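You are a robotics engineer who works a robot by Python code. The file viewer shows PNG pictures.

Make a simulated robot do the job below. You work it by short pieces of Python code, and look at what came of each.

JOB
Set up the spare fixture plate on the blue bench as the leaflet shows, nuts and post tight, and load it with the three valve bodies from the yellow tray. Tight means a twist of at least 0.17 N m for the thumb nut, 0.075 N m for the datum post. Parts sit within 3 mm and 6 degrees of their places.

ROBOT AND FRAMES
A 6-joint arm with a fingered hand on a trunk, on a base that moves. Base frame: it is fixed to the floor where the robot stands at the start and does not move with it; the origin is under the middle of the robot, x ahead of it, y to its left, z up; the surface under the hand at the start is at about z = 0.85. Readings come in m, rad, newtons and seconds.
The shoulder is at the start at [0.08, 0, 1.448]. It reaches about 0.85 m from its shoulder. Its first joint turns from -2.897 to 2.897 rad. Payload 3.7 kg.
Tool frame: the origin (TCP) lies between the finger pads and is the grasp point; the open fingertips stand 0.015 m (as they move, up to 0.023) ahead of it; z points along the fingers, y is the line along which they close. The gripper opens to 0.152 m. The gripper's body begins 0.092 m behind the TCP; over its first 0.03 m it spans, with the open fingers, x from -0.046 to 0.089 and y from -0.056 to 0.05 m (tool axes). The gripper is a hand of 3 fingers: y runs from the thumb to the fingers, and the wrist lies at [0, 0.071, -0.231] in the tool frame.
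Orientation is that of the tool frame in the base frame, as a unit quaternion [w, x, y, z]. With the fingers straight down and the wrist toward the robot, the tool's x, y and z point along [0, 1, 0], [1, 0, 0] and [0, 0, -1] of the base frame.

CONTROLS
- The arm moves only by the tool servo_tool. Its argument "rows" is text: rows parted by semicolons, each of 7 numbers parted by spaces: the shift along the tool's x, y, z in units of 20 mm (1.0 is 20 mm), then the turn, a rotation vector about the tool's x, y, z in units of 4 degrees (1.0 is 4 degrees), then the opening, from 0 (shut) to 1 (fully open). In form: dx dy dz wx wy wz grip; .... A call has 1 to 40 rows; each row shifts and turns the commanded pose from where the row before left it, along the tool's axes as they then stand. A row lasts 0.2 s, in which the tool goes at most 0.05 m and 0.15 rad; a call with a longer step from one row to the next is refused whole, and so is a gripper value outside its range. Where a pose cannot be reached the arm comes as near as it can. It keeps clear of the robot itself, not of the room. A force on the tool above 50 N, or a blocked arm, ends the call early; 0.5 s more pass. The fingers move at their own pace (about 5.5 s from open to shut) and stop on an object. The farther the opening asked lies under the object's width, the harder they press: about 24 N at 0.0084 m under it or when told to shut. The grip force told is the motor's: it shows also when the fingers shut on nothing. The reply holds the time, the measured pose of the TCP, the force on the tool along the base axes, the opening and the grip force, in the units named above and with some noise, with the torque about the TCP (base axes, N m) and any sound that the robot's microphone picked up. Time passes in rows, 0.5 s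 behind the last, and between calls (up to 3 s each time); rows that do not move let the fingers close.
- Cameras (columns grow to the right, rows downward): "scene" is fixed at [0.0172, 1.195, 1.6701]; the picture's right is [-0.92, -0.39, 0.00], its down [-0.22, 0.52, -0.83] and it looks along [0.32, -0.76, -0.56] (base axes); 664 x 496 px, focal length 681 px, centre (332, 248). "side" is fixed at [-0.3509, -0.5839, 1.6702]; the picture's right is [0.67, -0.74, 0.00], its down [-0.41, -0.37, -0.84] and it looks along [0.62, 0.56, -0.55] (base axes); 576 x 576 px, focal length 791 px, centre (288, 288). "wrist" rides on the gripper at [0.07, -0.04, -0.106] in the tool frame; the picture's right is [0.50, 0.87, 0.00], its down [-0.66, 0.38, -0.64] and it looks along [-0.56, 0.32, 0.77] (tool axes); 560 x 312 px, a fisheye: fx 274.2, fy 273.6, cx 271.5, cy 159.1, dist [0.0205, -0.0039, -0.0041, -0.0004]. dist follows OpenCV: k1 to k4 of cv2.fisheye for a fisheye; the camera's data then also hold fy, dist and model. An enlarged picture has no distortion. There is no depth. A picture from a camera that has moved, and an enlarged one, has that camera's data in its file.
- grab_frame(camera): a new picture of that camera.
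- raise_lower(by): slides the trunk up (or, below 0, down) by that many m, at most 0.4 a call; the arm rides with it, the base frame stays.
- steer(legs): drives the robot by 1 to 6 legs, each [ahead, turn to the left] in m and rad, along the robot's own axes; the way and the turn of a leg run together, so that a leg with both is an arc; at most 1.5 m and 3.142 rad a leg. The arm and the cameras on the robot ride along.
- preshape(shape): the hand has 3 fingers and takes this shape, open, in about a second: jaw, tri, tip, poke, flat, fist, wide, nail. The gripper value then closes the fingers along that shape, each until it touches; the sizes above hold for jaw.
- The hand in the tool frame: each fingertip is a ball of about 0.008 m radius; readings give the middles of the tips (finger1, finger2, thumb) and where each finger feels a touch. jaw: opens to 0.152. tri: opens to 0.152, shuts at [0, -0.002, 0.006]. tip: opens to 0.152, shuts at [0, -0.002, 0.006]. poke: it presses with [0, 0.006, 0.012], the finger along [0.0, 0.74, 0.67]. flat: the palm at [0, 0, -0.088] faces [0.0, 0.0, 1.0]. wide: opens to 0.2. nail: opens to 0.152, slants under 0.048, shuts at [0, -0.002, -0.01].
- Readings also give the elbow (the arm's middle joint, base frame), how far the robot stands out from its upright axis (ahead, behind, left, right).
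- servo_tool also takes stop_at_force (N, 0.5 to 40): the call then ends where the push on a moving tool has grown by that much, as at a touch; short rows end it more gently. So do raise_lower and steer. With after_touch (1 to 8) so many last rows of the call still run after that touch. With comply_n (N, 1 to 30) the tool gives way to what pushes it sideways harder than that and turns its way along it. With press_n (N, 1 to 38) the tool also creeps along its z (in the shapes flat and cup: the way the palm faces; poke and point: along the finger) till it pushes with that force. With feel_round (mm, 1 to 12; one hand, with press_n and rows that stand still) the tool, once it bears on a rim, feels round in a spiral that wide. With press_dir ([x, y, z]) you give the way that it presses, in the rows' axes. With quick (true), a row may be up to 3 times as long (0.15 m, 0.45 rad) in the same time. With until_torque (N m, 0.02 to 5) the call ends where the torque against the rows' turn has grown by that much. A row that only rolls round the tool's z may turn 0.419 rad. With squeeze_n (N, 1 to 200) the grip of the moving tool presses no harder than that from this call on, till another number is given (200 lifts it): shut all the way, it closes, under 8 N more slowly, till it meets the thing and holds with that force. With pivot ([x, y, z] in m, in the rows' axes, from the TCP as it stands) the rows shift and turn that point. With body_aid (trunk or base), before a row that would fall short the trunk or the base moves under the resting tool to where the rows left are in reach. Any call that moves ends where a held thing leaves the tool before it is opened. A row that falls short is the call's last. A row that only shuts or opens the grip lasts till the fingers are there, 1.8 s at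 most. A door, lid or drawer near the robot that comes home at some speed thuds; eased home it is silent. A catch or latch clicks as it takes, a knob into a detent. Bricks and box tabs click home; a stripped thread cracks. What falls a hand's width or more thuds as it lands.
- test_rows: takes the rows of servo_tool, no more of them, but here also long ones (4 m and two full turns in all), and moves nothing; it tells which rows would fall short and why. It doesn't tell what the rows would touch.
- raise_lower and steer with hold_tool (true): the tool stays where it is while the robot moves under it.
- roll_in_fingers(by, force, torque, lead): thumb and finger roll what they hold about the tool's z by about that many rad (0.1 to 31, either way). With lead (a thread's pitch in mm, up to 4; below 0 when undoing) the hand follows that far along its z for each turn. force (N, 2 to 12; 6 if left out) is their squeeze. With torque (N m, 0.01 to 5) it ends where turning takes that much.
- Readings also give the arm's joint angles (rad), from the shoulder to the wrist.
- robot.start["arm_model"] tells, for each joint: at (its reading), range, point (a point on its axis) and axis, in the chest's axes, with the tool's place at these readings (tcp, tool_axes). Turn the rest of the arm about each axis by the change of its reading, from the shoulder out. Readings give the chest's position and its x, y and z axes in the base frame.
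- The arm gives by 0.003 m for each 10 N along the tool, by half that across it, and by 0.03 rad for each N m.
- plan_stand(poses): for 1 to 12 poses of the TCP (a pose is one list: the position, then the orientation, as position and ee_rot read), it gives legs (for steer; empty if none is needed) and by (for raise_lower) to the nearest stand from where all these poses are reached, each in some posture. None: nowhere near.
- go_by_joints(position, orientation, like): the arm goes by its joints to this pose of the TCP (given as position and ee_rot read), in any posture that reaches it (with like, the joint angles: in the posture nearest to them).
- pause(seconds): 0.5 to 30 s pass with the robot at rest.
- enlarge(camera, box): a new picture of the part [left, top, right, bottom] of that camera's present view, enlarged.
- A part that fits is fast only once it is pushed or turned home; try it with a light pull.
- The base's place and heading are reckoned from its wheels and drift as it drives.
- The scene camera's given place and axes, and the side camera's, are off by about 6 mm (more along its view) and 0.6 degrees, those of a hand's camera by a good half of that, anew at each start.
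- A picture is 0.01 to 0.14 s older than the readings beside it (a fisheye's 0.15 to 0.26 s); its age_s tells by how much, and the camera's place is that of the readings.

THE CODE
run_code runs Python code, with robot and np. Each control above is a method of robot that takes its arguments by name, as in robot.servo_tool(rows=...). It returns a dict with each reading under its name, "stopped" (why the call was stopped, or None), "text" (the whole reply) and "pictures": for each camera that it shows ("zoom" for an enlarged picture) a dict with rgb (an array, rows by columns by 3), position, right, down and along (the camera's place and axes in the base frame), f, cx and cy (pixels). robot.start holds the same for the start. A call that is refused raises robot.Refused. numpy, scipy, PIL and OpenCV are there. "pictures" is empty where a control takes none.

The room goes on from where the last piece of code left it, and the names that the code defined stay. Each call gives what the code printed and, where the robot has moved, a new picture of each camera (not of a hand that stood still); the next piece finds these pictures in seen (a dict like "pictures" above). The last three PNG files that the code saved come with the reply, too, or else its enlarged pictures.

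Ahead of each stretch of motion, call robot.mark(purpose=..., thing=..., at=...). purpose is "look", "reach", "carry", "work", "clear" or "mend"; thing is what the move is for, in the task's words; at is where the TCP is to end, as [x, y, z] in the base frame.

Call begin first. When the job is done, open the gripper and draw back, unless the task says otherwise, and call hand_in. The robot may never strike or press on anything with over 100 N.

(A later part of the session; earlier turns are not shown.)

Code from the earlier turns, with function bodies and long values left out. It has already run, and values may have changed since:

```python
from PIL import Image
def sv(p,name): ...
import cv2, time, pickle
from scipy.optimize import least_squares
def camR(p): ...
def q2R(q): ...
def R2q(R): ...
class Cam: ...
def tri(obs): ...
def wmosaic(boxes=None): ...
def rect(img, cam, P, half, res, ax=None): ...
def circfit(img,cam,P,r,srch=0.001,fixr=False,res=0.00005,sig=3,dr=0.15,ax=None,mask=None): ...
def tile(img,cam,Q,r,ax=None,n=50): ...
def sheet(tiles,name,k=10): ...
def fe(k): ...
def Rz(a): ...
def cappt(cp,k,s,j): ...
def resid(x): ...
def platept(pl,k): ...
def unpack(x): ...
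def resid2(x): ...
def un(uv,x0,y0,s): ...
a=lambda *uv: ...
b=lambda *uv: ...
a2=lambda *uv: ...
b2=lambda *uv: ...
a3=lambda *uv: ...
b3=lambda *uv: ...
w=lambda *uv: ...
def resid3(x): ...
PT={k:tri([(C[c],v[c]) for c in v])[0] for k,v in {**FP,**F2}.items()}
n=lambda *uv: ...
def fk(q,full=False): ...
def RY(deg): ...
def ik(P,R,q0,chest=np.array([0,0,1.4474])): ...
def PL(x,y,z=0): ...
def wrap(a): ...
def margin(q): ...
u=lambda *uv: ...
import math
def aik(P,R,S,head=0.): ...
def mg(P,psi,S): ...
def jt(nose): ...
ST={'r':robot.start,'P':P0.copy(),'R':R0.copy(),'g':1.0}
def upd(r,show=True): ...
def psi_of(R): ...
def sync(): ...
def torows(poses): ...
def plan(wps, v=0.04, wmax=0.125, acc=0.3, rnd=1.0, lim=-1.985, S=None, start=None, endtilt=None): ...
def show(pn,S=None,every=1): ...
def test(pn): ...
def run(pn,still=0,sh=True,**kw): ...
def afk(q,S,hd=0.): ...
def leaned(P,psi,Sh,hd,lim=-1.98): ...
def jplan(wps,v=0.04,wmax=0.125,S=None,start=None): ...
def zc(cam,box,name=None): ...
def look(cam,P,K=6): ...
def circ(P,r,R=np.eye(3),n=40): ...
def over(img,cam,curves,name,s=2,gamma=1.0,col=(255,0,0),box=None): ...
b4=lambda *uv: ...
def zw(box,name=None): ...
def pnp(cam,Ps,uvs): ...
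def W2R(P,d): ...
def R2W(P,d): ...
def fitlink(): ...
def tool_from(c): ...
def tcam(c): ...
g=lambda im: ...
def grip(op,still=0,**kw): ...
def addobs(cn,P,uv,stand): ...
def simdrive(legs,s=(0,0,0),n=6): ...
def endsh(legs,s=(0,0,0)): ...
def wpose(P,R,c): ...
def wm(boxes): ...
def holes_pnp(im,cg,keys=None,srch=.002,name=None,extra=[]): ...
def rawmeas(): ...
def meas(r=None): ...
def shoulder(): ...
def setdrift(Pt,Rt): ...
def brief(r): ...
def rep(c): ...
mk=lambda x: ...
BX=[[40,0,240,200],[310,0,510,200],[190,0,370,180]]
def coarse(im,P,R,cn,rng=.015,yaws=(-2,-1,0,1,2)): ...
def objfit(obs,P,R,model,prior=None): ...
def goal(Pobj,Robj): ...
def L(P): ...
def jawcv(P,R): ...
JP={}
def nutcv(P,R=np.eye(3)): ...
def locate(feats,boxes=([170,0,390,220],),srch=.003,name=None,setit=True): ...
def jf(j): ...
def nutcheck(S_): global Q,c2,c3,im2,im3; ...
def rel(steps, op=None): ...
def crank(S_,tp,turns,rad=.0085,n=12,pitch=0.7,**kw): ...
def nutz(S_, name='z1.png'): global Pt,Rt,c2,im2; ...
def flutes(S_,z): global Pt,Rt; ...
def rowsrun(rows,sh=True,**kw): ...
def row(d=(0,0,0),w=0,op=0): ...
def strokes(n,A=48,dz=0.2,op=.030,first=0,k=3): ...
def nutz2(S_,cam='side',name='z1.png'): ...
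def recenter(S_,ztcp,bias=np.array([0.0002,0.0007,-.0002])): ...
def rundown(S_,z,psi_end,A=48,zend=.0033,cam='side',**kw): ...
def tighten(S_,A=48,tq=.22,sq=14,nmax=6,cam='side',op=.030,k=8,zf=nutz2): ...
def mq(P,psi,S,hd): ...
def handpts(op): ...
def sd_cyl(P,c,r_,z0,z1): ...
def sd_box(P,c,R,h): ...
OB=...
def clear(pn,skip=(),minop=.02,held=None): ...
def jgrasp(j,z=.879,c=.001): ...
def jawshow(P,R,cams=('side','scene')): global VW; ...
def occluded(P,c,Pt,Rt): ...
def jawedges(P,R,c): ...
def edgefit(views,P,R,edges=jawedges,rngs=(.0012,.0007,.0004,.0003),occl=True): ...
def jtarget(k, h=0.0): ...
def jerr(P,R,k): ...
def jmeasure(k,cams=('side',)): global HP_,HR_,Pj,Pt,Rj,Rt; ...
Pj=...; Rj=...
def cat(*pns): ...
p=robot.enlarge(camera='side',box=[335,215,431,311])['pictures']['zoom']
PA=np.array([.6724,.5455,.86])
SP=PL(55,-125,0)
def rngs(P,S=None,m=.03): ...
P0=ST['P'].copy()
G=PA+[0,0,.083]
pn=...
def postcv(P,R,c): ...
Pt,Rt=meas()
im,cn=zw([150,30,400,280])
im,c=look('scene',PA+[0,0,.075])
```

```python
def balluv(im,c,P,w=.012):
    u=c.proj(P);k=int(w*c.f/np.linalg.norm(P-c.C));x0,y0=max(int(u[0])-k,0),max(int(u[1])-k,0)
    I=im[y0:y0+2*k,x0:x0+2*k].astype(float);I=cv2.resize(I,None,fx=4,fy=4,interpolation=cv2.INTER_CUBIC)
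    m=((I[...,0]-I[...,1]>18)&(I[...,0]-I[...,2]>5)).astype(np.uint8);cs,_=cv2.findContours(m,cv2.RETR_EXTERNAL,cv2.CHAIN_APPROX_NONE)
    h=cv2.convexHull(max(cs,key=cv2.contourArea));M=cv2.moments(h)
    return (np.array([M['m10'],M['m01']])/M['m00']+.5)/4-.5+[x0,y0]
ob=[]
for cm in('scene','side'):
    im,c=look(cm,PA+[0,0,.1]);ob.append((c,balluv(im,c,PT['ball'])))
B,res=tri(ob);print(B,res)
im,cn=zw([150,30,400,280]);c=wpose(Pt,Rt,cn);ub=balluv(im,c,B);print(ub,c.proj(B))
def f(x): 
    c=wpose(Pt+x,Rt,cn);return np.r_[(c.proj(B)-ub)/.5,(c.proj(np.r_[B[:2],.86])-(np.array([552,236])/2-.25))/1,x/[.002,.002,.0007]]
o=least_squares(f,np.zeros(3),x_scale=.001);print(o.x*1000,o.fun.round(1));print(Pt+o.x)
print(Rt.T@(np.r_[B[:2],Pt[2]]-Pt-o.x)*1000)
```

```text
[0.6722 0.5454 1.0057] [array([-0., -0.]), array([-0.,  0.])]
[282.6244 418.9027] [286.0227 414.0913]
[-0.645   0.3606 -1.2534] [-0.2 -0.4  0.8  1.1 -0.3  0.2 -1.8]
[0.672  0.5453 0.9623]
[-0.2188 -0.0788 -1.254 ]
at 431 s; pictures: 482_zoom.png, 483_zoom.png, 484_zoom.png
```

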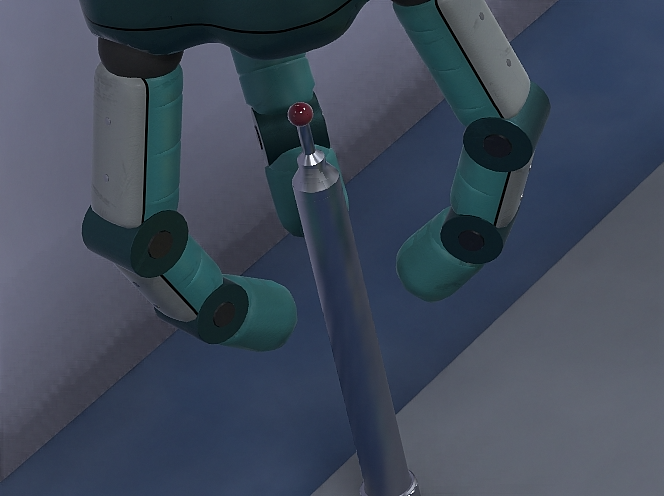

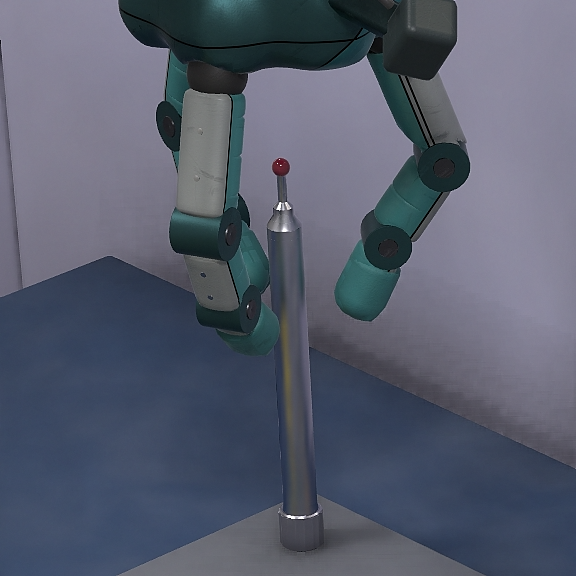

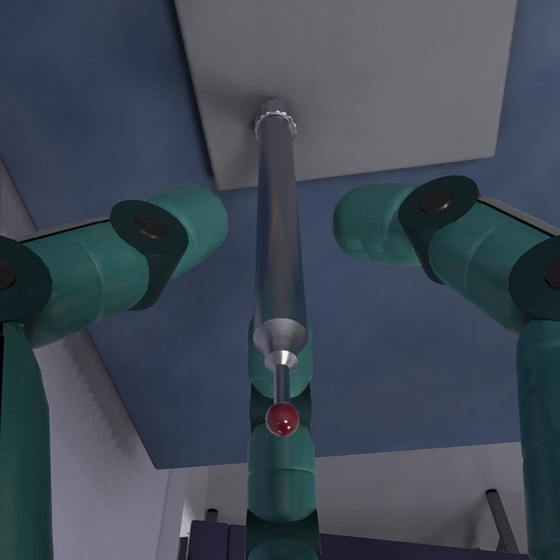

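```python
r=run(rel([(0.2,0.1,-9,1),(0,0,-7,1),(0,0,-3,1)],op=.022))
r=grip(0,still=3,squeeze_n=10)
Pt,Rt=meas();ob=[]
for i,cm in enumerate(('scene','side')):
    im,c=look(cm,PA+[0,0,.075]);over(im,c,postcv(np.r_[B[:2],.86],np.eye(3),c),'z%d.png'%(i+2),1.6,.7)
    try: ob.append((c,balluv(im,c,PT['ball'])))
    except Exception as e: print(cm,e)
im,cn=zw([150,40,400,290]);c=wpose(Pt,Rt,cn);over(im,c,postcv(np.r_[B[:2],.86],np.eye(3),c),'z1.png',1.6,.7);ob.append((c,balluv(im,c,B)))
print(tri(ob))
```

```text
pos [0.673  0.5457 0.944 ] psi 140.16 tilt [-0.01 -0.26] | t: 431.7 | wrist_force: [0.0, -0.1, 0.1] | torque: [-0.01, -0.02, 0.01] | grip_width: 0.0247 | grip_force: 0.0 | fingertips: [[0.0152, 0.0091, 0.0056], [-0.0158, 0.0087, 0.0048], [-0.0008, -0.0176, 0.0052]] | joint angles: [-0.208, 0.223, 0.0, 1.557, -0.637, -1.484, -2.021] | joints allow a turn about the tool's z of: [0.873, -0.873] | trunk 1.4782
pos [0.6731 0.5457 0.9436] psi 140.16 tilt [-0.01 -0.26] | t: 433.5 | wrist_force: [-0.2, -0.4, -0.5] | mean force: [0.14, -0.16, 0.19] | torque: [0.04, 0.01, -0.04] | grip_width: 0.0081 | grip_force: 7.3 | fingertips: [[0.0111, 0.0064, 0.0058], [-0.0114, 0.006, 0.0062], [0.0003, -0.0104, 0.0064]] | touch: [[0.0054, 0.0043, 0.0059], [-0.0051, 0.0046, 0.0069], [-0.0002, -0.0049, 0.0063]] | joint angles: [-0.208, 0.223, 0.0, 1.557, -0.637, -1.484, -2.019] | joints allow a turn about the tool's z of: [0.873, -0.873] | trunk 1.4782
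(array([0.6715, 0.5488, 1.0046]), [array([-1.5, -2.6]), array([-1.8,  1.1]), array([-0.8, -2.2])])
at 434 s; pictures: scene, wrist, side, z2.png, z3.png, z1.png
```

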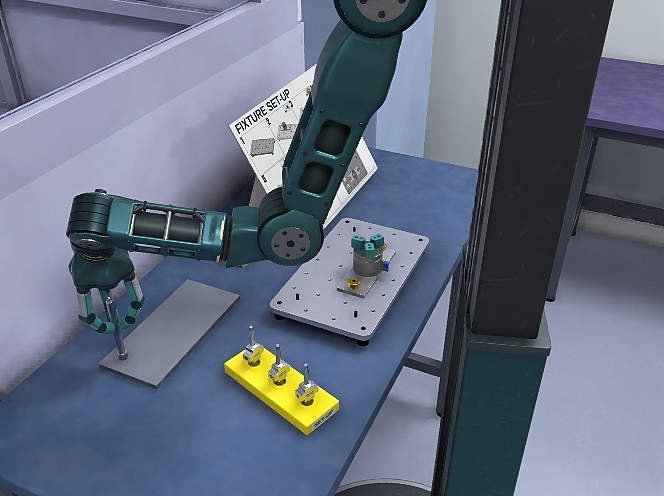

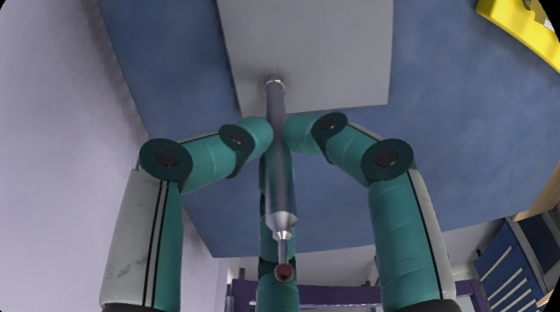

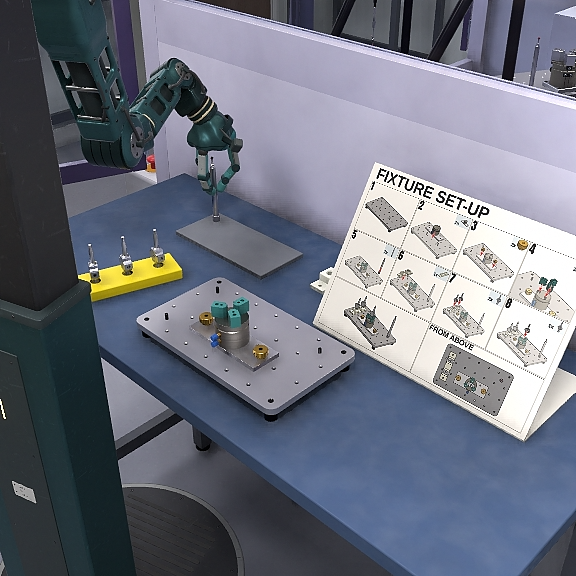

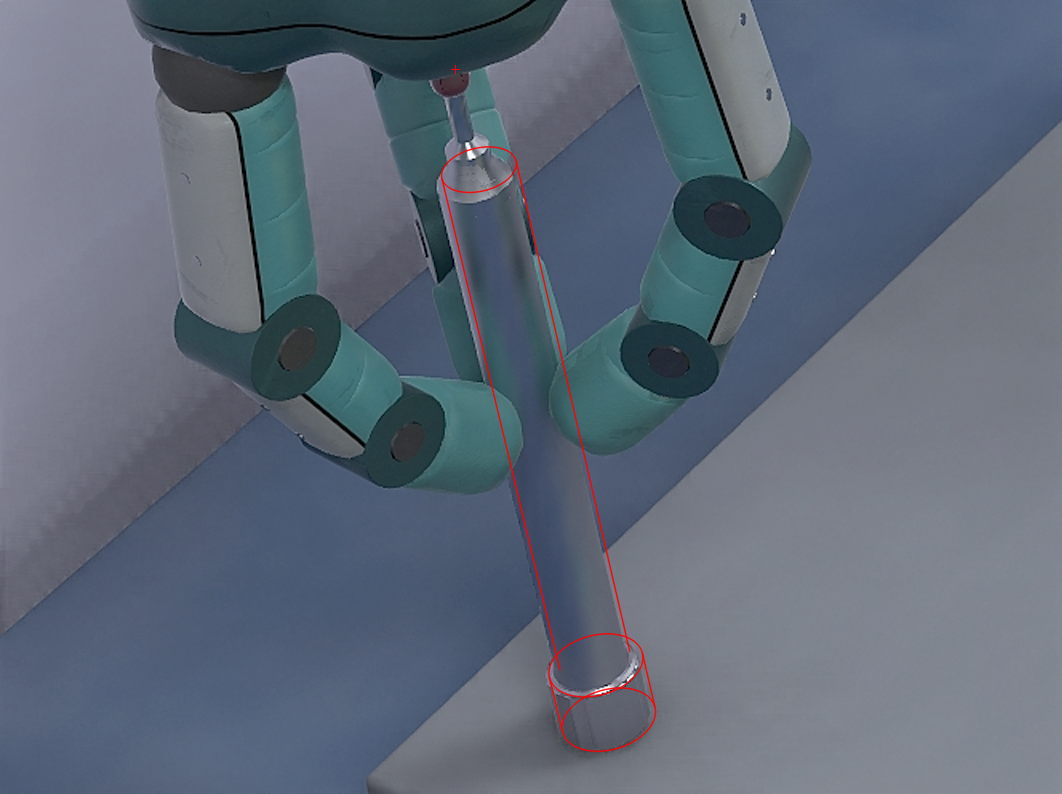

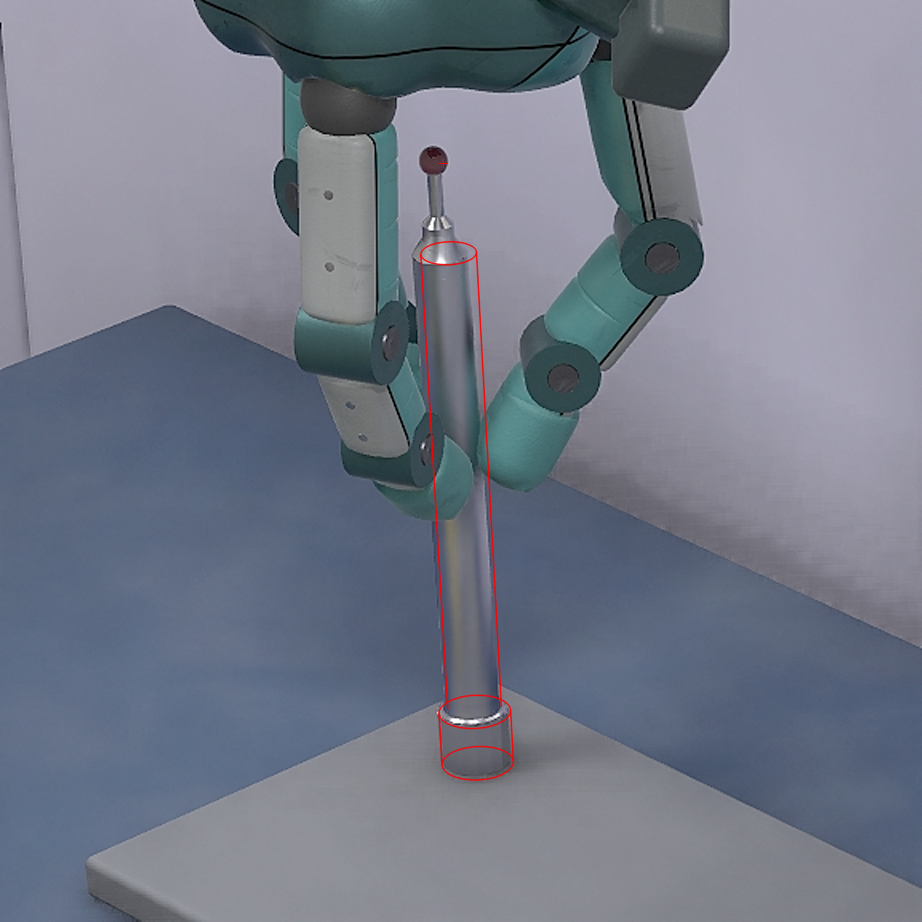

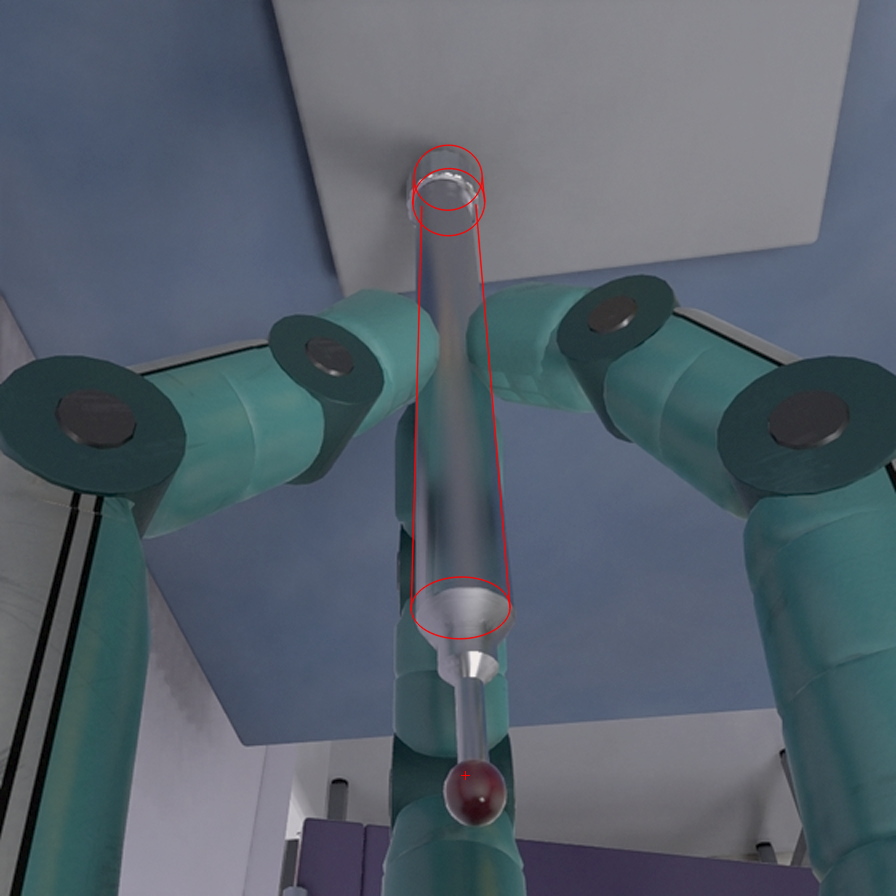

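```python
P0=ST['P'].copy();P=SP+[0,0,.083+.016]
held=np.array([[0,0,z,.008] for z in np.linspace(0,.075,8)])
pn=plan([(P0+[0,0,.025],None,None,.015),(P0+[-.03,-.05,.055],136,None,.03),(P+[.015,.035,.018],102,None,.038),(P+[0,0,.008],100,None,.015),(P,100,None,.008)],rnd=1.3)
if clear(pn,skip=('post',),minop=.01,held=held)>0:
    robot.mark(purpose='carry',thing='datum post',at=L(P-[0,0,.012]))
    r=run(pn,still=2)
    im,cn=wm(BX);c=holes_pnp(im,wpose(*meas(),cn));Pt,Rt=rep(c)
    Pp,Rp=Pt-[0,0,.083],np.eye(3);VW={}
    for i,cm in enumerate(('scene','side')):
        im,c=look(cm,Pp+[0,0,.045]);VW[cm]=(im,c);over(im,c,postcv(Pp,Rp,c),'z%d.png'%(i+2),1.6,.7)
    im,cn=zw([150,40,400,290]);c=wpose(Pt,Rt,cn);over(im,c,postcv(Pp,Rp,c),'z1.png',1.6,.7)
```

```text
clearance {'plate': (16, 21, 'held')}
joint margin 0.127 rows 22 max tilt 0.0
pos [0.4405 0.0616 0.9815] psi 99.98 tilt [-0.1  -0.12] | t: 438.4 | wrist_force: [-0.3, -0.2, -1.1] | mean force: [-0.59, 0.0, -1.6] | torque: [0.02, 0.0, 0.0] | grip_width: 0.0091 | grip_force: 9.7 | fingertips: [[0.0111, 0.0064, 0.0058], [-0.0115, 0.0055, 0.006], [0.0003, -0.0104, 0.0064]] | touch: [[0.0044, 0.0046, 0.0058], [-0.0046, 0.0031, 0.0063], [-0.0003, -0.0048, 0.006]] | joint angles: [1.374, 0.105, 0.0, 1.868, -0.19, -1.297, -2.869] | joints allow a turn about the tool's z of: [1.396, 0.0] | trunk 1.4781
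holes 13 of 13 rms 0.12
TRUE [0.4418 0.0618 0.9814] psi 99.92 tilt [-0.14 -0.01] true-read [ 1.37  0.19 -0.09] -0.06 true-cmd [0.91 0.91 0.41] -0.08
at 438 s; pictures: scene, wrist, side, z2.png, z3.png, z1.png
```

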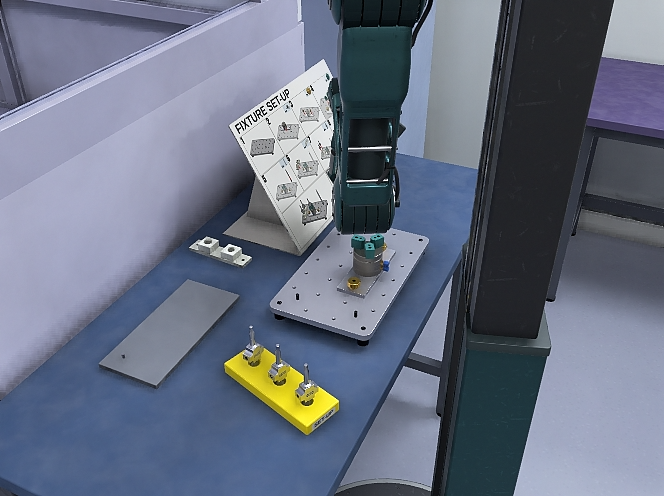

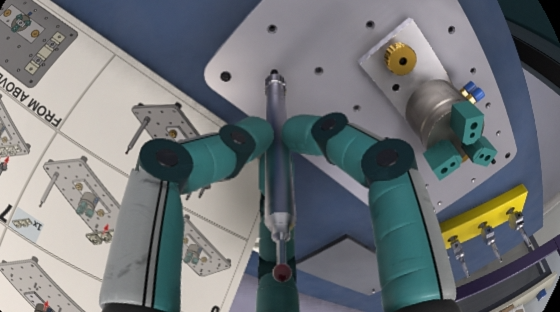

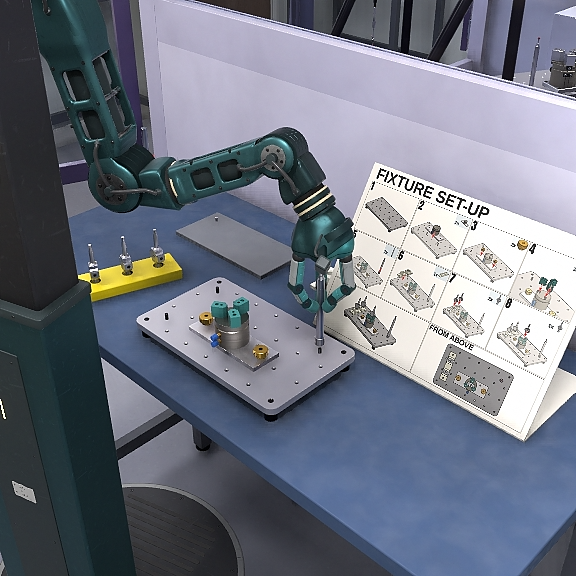

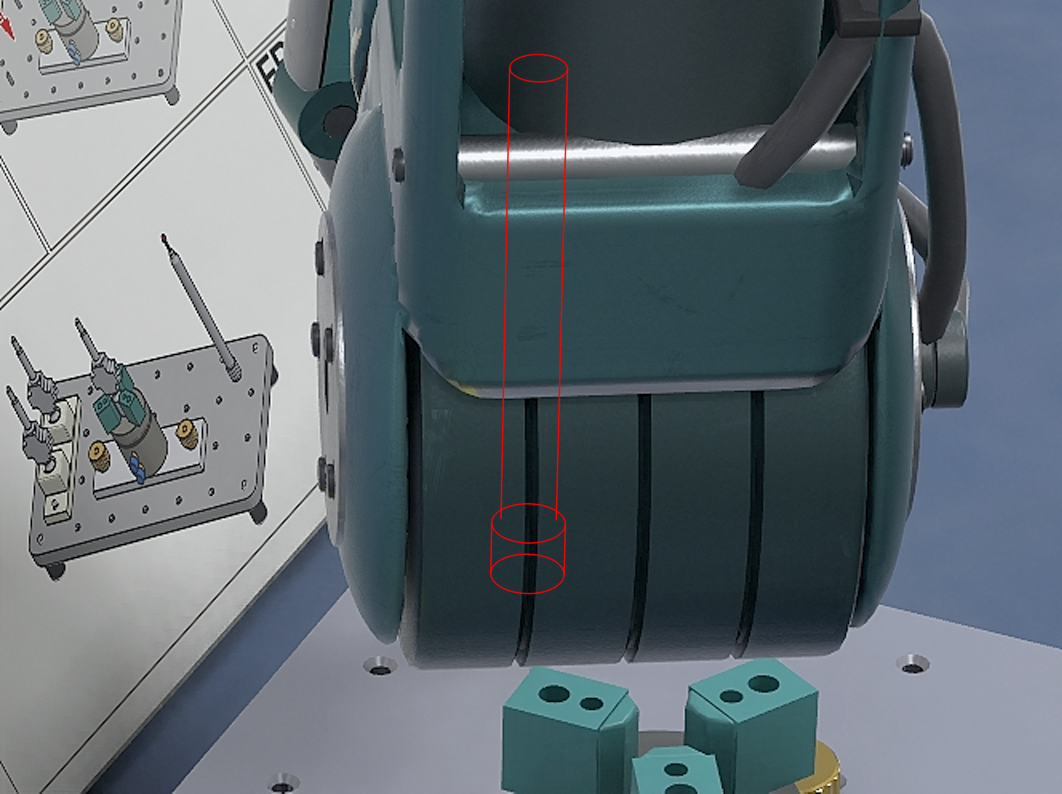

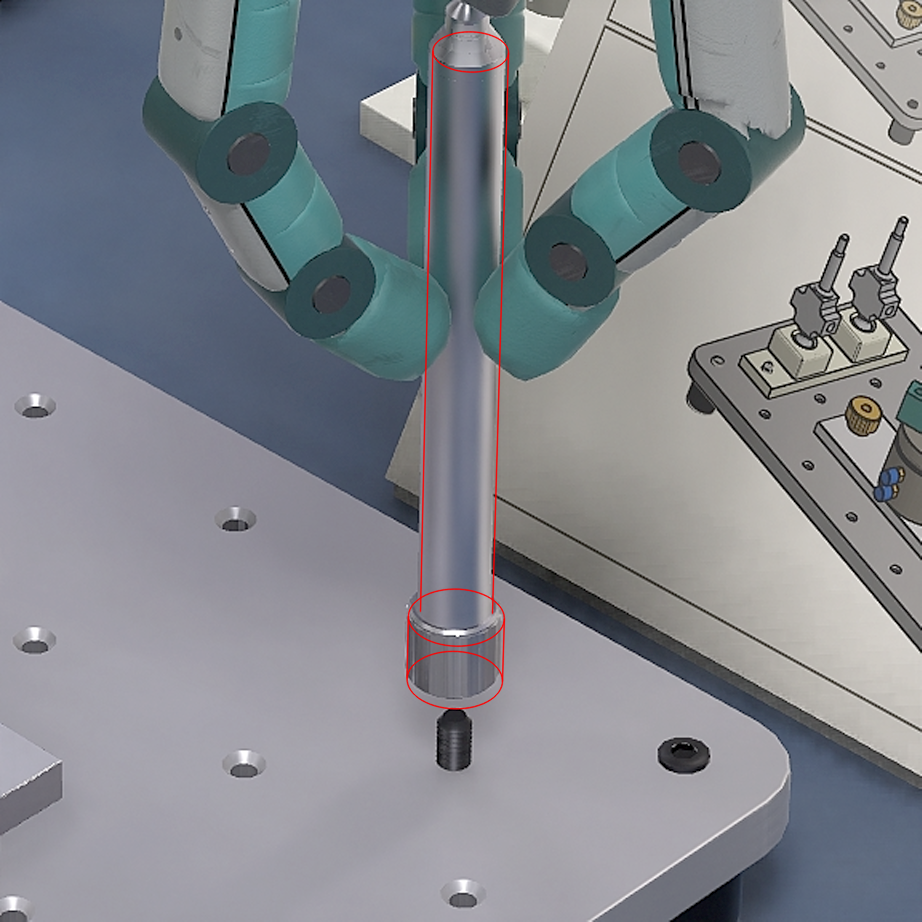

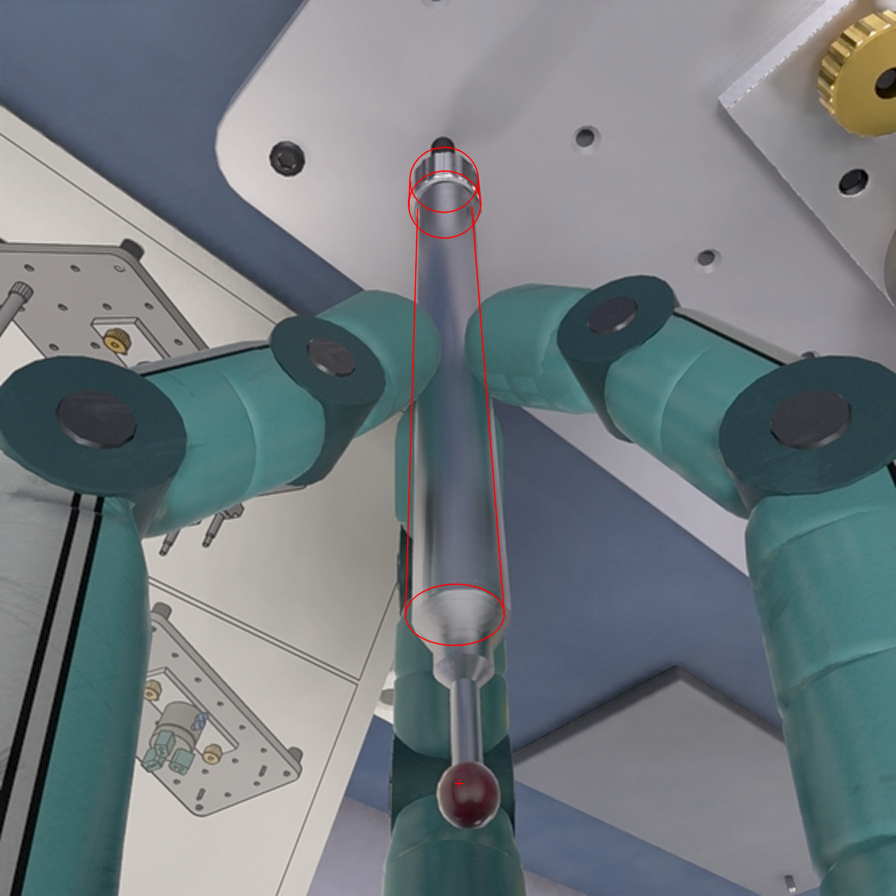

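```python
def postedges(P,R,c):
    v=R.T@(c.C-P);az=math.atan2(v[1],v[0]);X=[];T=[]
    for z,r_,w in((0,.008,65),(.1245,.0062,60)):
        for t in az+np.radians(np.linspace(-w,w,25)): X.append([r_*np.cos(t),r_*np.sin(t),z]);T.append([-np.sin(t),np.cos(t),0])
    for zs,r_ in((np.linspace(.002,.011,8),.008),(np.r_[np.linspace(.03,.06,10),np.linspace(.1,.12,10)],.0063)):
        b=math.acos(r_/math.hypot(v[0],v[1]))
        for t in(az+b,az-b):
            for z in zs: X.append([r_*np.cos(t),r_*np.sin(t),z]);T.append([0,0,1])
    X,T=np.array(X),np.array(T);uv=c.proj(P+X@R.T);ok=(uv>8).all(1)&(uv<550).all(1);return X[ok],T[ok]
def pviews(Pp):
    V=[]
    for b in([250,55,302,107],[225,185,335,295]):
        im,cn=zw(b);V.append((im,wpose(Pt,Rt,cn)))
    V.append(look('side',Pp+[0,0,.06]));return V
def pshow(V,Pp,Rp):
    th=np.linspace(0,2*np.pi,40);st=[SP+np.c_[.003*np.cos(th),.003*np.sin(th),0*th],SP+[0,0,.010]]
    a=over(*V[0],postcv(Pp,Rp,V[0][1])+st,None,1.4,.7);b=over(*V[1],postcv(Pp,Rp,V[1][1]),None,1.4,.7);Image.fromarray(np.hstack([a,b])).save('z1.png')
    im,c=V[2];u_=c.proj(Pp);a=over(im,c,postcv(Pp,Rp,c)+st,None,5,.7,box=(int(u_[0])-70,int(u_[1])-80,int(u_[0])+70,int(u_[1])+70));u_=c.proj(Pp+Rp[:,2]*.12);b=over(im,c,postcv(Pp,Rp,c),None,5,.7,box=(int(u_[0])-70,int(u_[1])-80,int(u_[0])+70,int(u_[1])+70));Image.fromarray(np.hstack([a,b])).save('z2.png')
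V=pviews(Pp);Pp=Pt-[0,0,.082]+[.0005,.0005,0];Rp=np.eye(3)
Pp,Rp=edgefit(V,Pp,Rp,edges=postedges,occl=False);print((Pp-SP)*1000);pshow(V,Pp,Rp)
```

```text
edgefit [0.4418 0.0621 0.9004] yaw -32.55 tilt [-0.69 -0.32] n [46, 29, 106] med 0.31 | in tool [-0.17  0.32 81.05]
[ 0.8261  1.2347 18.3627]
at 438 s; pictures: z1.png, z2.png
```

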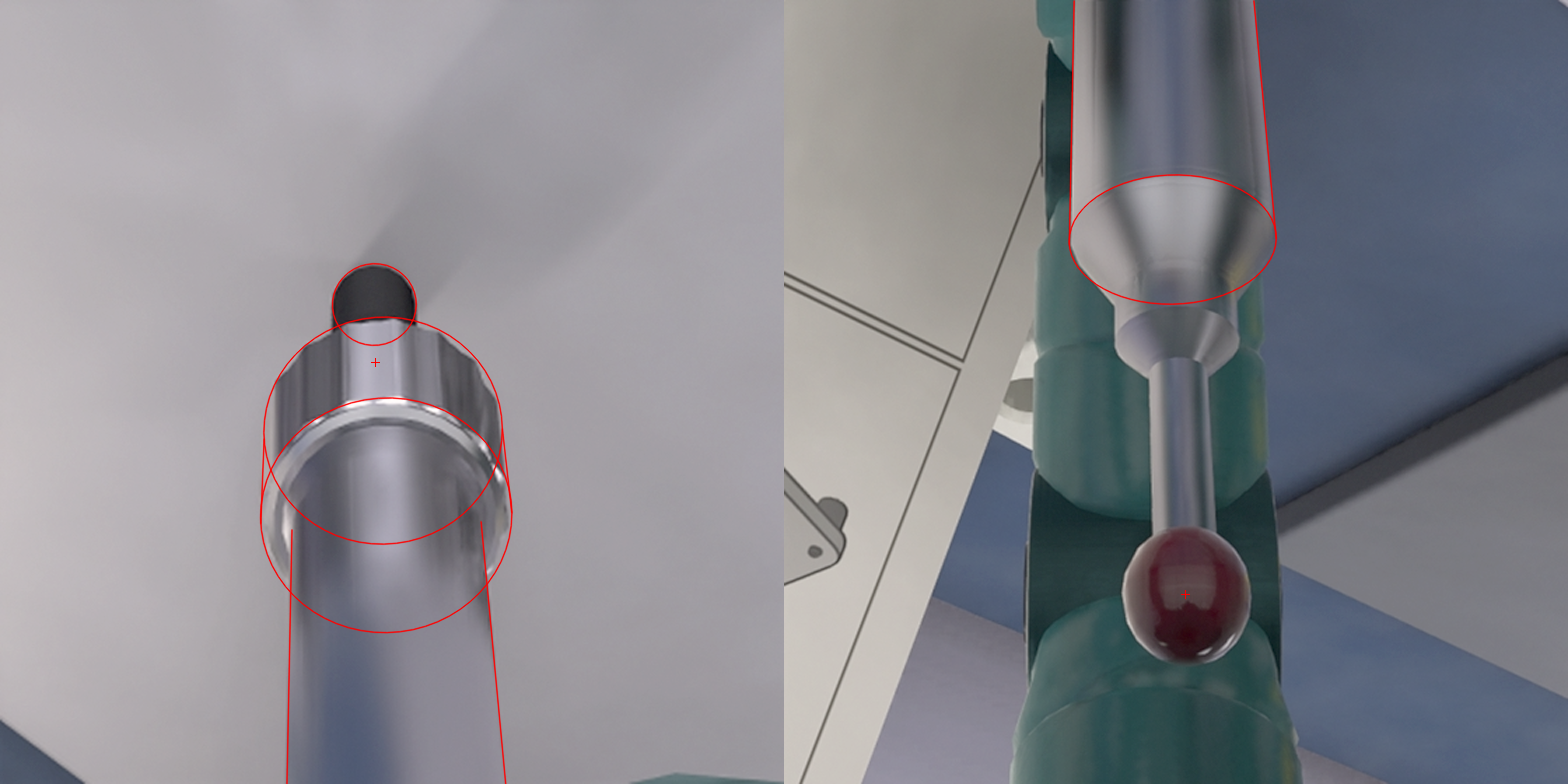

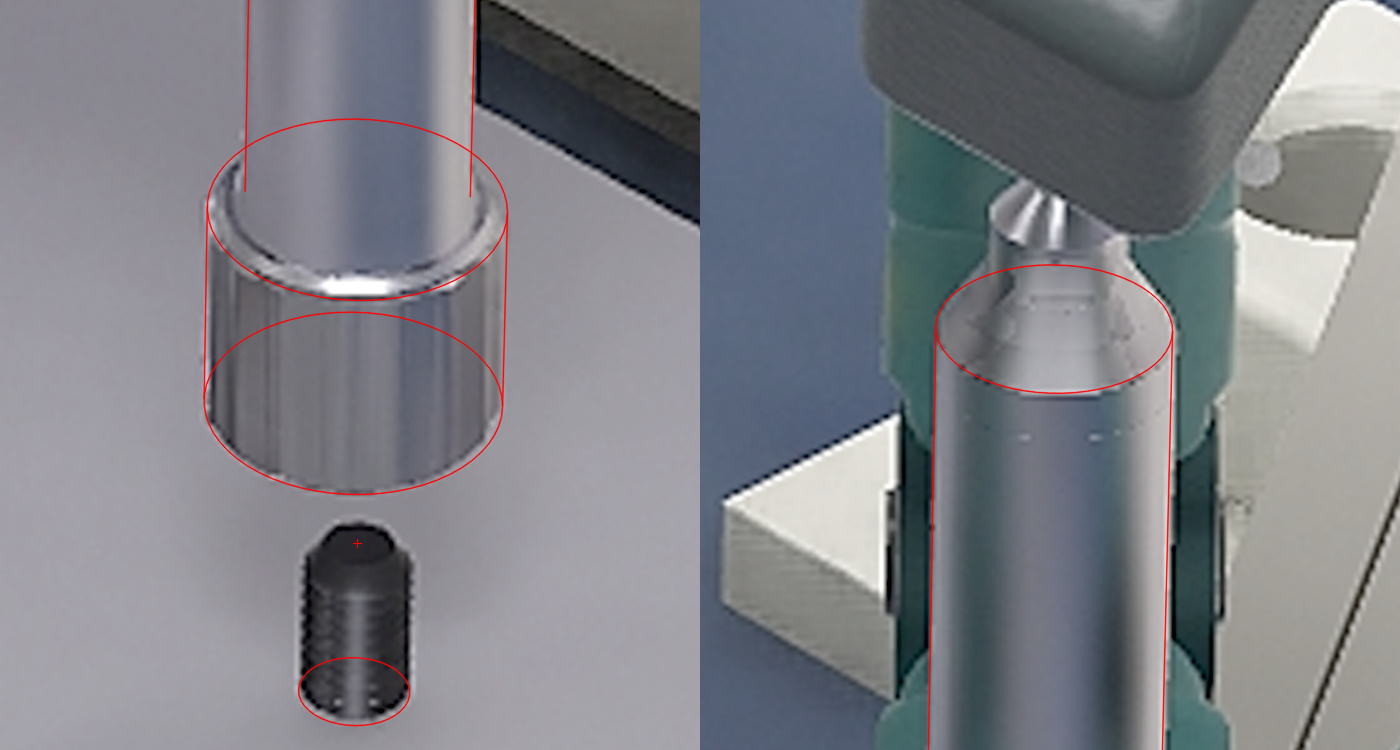

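```python
HP_,HR_=Rt.T@(Pp-Pt),Rt.T@Rp
def pmeasure():
    global Pt,Rt,Pp,Rp,HP_,HR_,V
    im,cn=wm(BX);c=holes_pnp(im,wpose(*meas(),cn));Pt,Rt=rep(c)
    Pp,Rp=Pt+Rt@HP_,Rt@HR_;V=pviews(Pp)
    Pp,Rp=edgefit(V,Pp,Rp,edges=postedges,occl=False);print('foot err',(Pp-SP)*1000);pshow(V,Pp,Rp);HP_,HR_=Rt.T@(Pp-Pt),Rt.T@Rp
r=run(rel([(-.8,-1.2,-4,2),(0,0,-2.5,2)]),still=2);pmeasure()
```

```text
pos [0.4398 0.0597 0.9751] psi 99.98 tilt [-0.1  -0.12] | t: 440.1 | wrist_force: [-1.2, -0.3, -3.2] | mean force: [-0.07, 0.11, -1.03] | torque: [-0.02, -0.02, 0.02] | grip_width: 0.0087 | grip_force: 10.2 | fingertips: [[0.0111, 0.0064, 0.0058], [-0.011, 0.0059, 0.0052], [0.0003, -0.0104, 0.0064]] | touch: [[0.0048, 0.0045, 0.0067], [-0.0063, 0.0036, 0.0052], [-0.0004, -0.0045, 0.0055]] | joint angles: [1.379, 0.103, 0.0, 1.841, -0.187, -1.269, -2.871] | joints allow a turn about the tool's z of: [1.396, 0.0] | trunk 1.4781
holes 13 of 13 rms 0.09
TRUE [0.4406 0.0595 0.9746] psi 99.92 tilt [-0.11 -0.05] true-read [ 0.85 -0.24 -0.52] -0.06 true-cmd [ 0.49 -0.23  0.08] -0.08
edgefit [0.4406 0.0599 0.8931] yaw 23.15 tilt [-0.53 -0.08] n [50, 32, 106] med 0.32 | in tool [-0.2   0.45 81.47]
foot err [-0.3456 -1.0207 11.1077]
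at 440 s; pictures: scene, wrist, side, z1.png, z2.png
```

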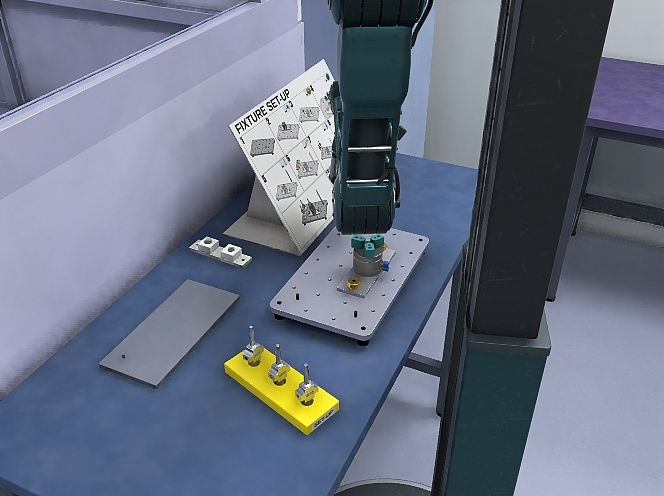

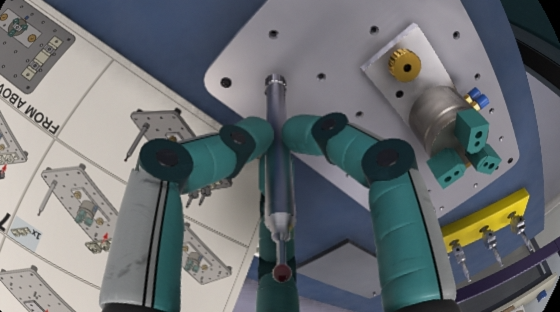

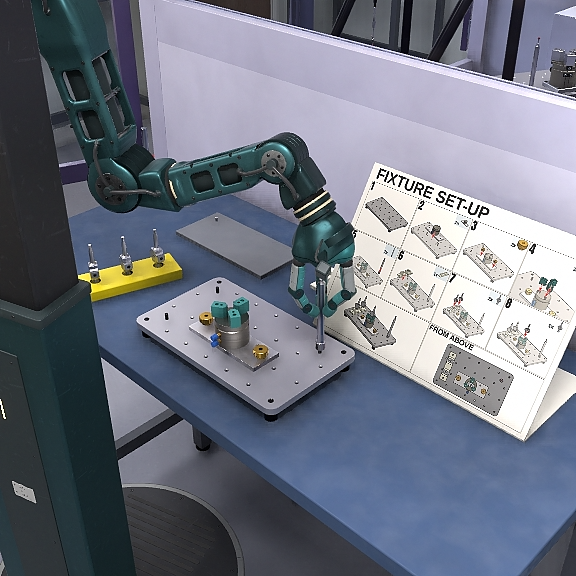

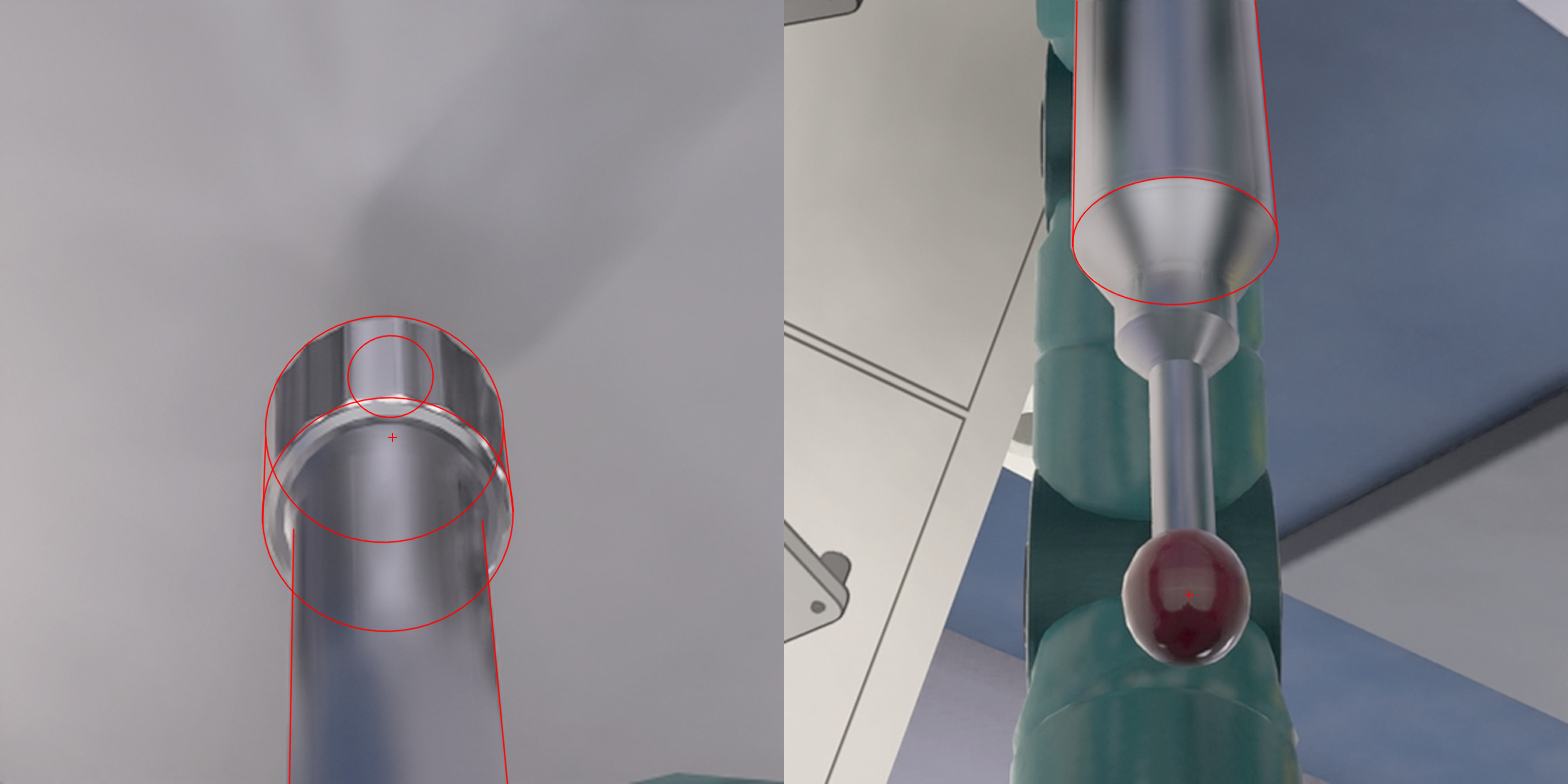

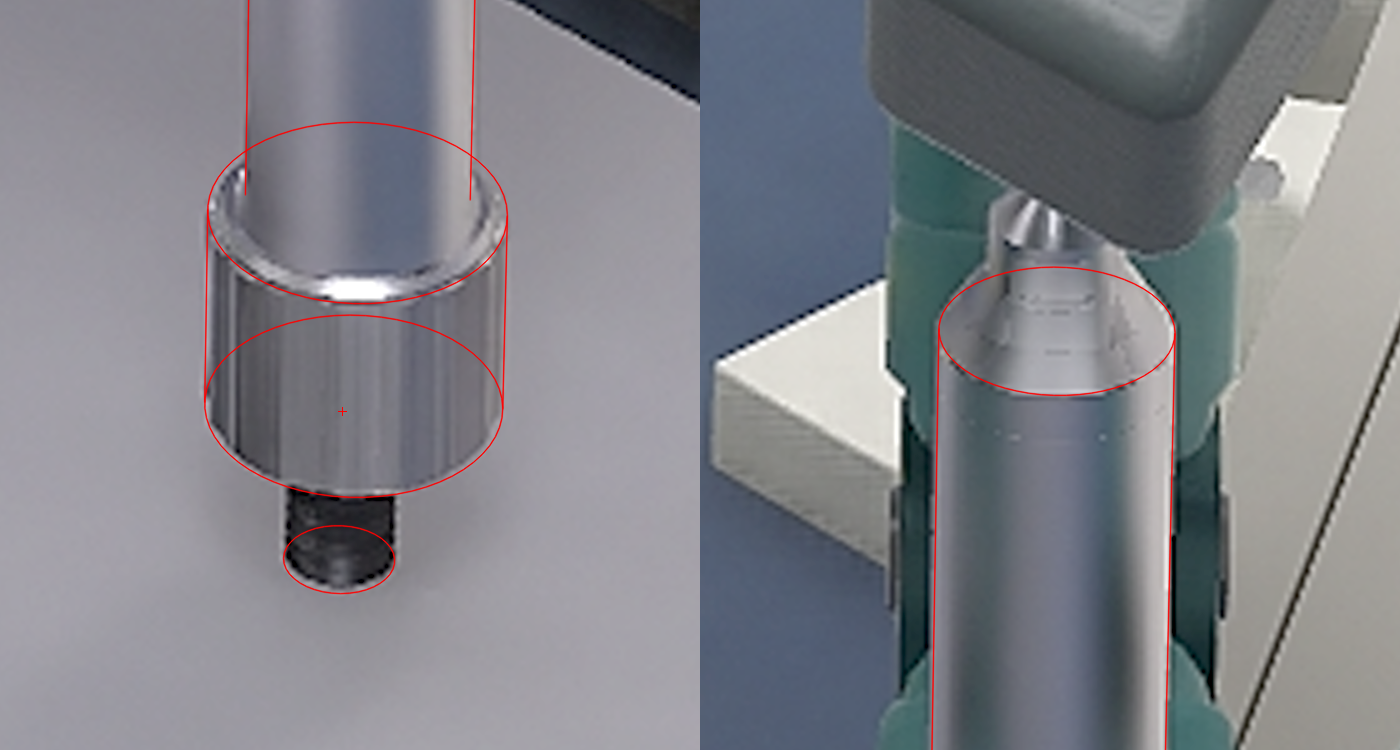

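```python
r=run(rel([(.3,.8,-.7,1),(0,0,-10,8)]),still=2,stop_at_force=4);pmeasure()
```

```text
pos [0.4406 0.0602 0.9696] psi 99.98 tilt [ 0.01 -0.11] | t: 442.4 | wrist_force: [0.1, -1.1, 0.1] | torque: [-0.03, -0.01, -0.02] | grip_width: 0.0083 | grip_force: 9.7 | fingertips: [[0.0111, 0.0064, 0.0058], [-0.011, 0.0059, 0.0052], [0.0003, -0.0104, 0.0064]] | touch: [[0.0049, 0.0039, 0.0059], [-0.0046, 0.0036, 0.0056], [0.0005, -0.0048, 0.0056]] | joint angles: [1.379, 0.098, 0.0, 1.824, -0.19, -1.248, -2.864] | joints allow a turn about the tool's z of: [1.571, 0.0] | stopped in row 9: the force on the tool changed by as much as was asked; the commanded pose now lies on the row's line, as far along as the tool got | trunk 1.4780
STOPPED stopped in row 9: the force on the tool changed by as much as was asked; the commanded pose now lies on the row's line, as far along as the tool got
holes 13 of 13 rms 0.11
TRUE [0.4411 0.0601 0.9681] psi 99.92 tilt [-0.08 -0.07] true-read [ 0.48 -0.14 -1.45] -0.06 true-cmd [ 0.48 -0.14 -1.45] -0.06
edgefit [0.4411 0.0609 0.8866] yaw 47.52 tilt [-0.57 -0.39] n [50, 32, 106] med 0.24 | in tool [-0.33  0.89 81.54]
foot err [0.1831 0.0229 4.6067]
at 442 s; pictures: scene, wrist, side, z1.png, z2.png
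```

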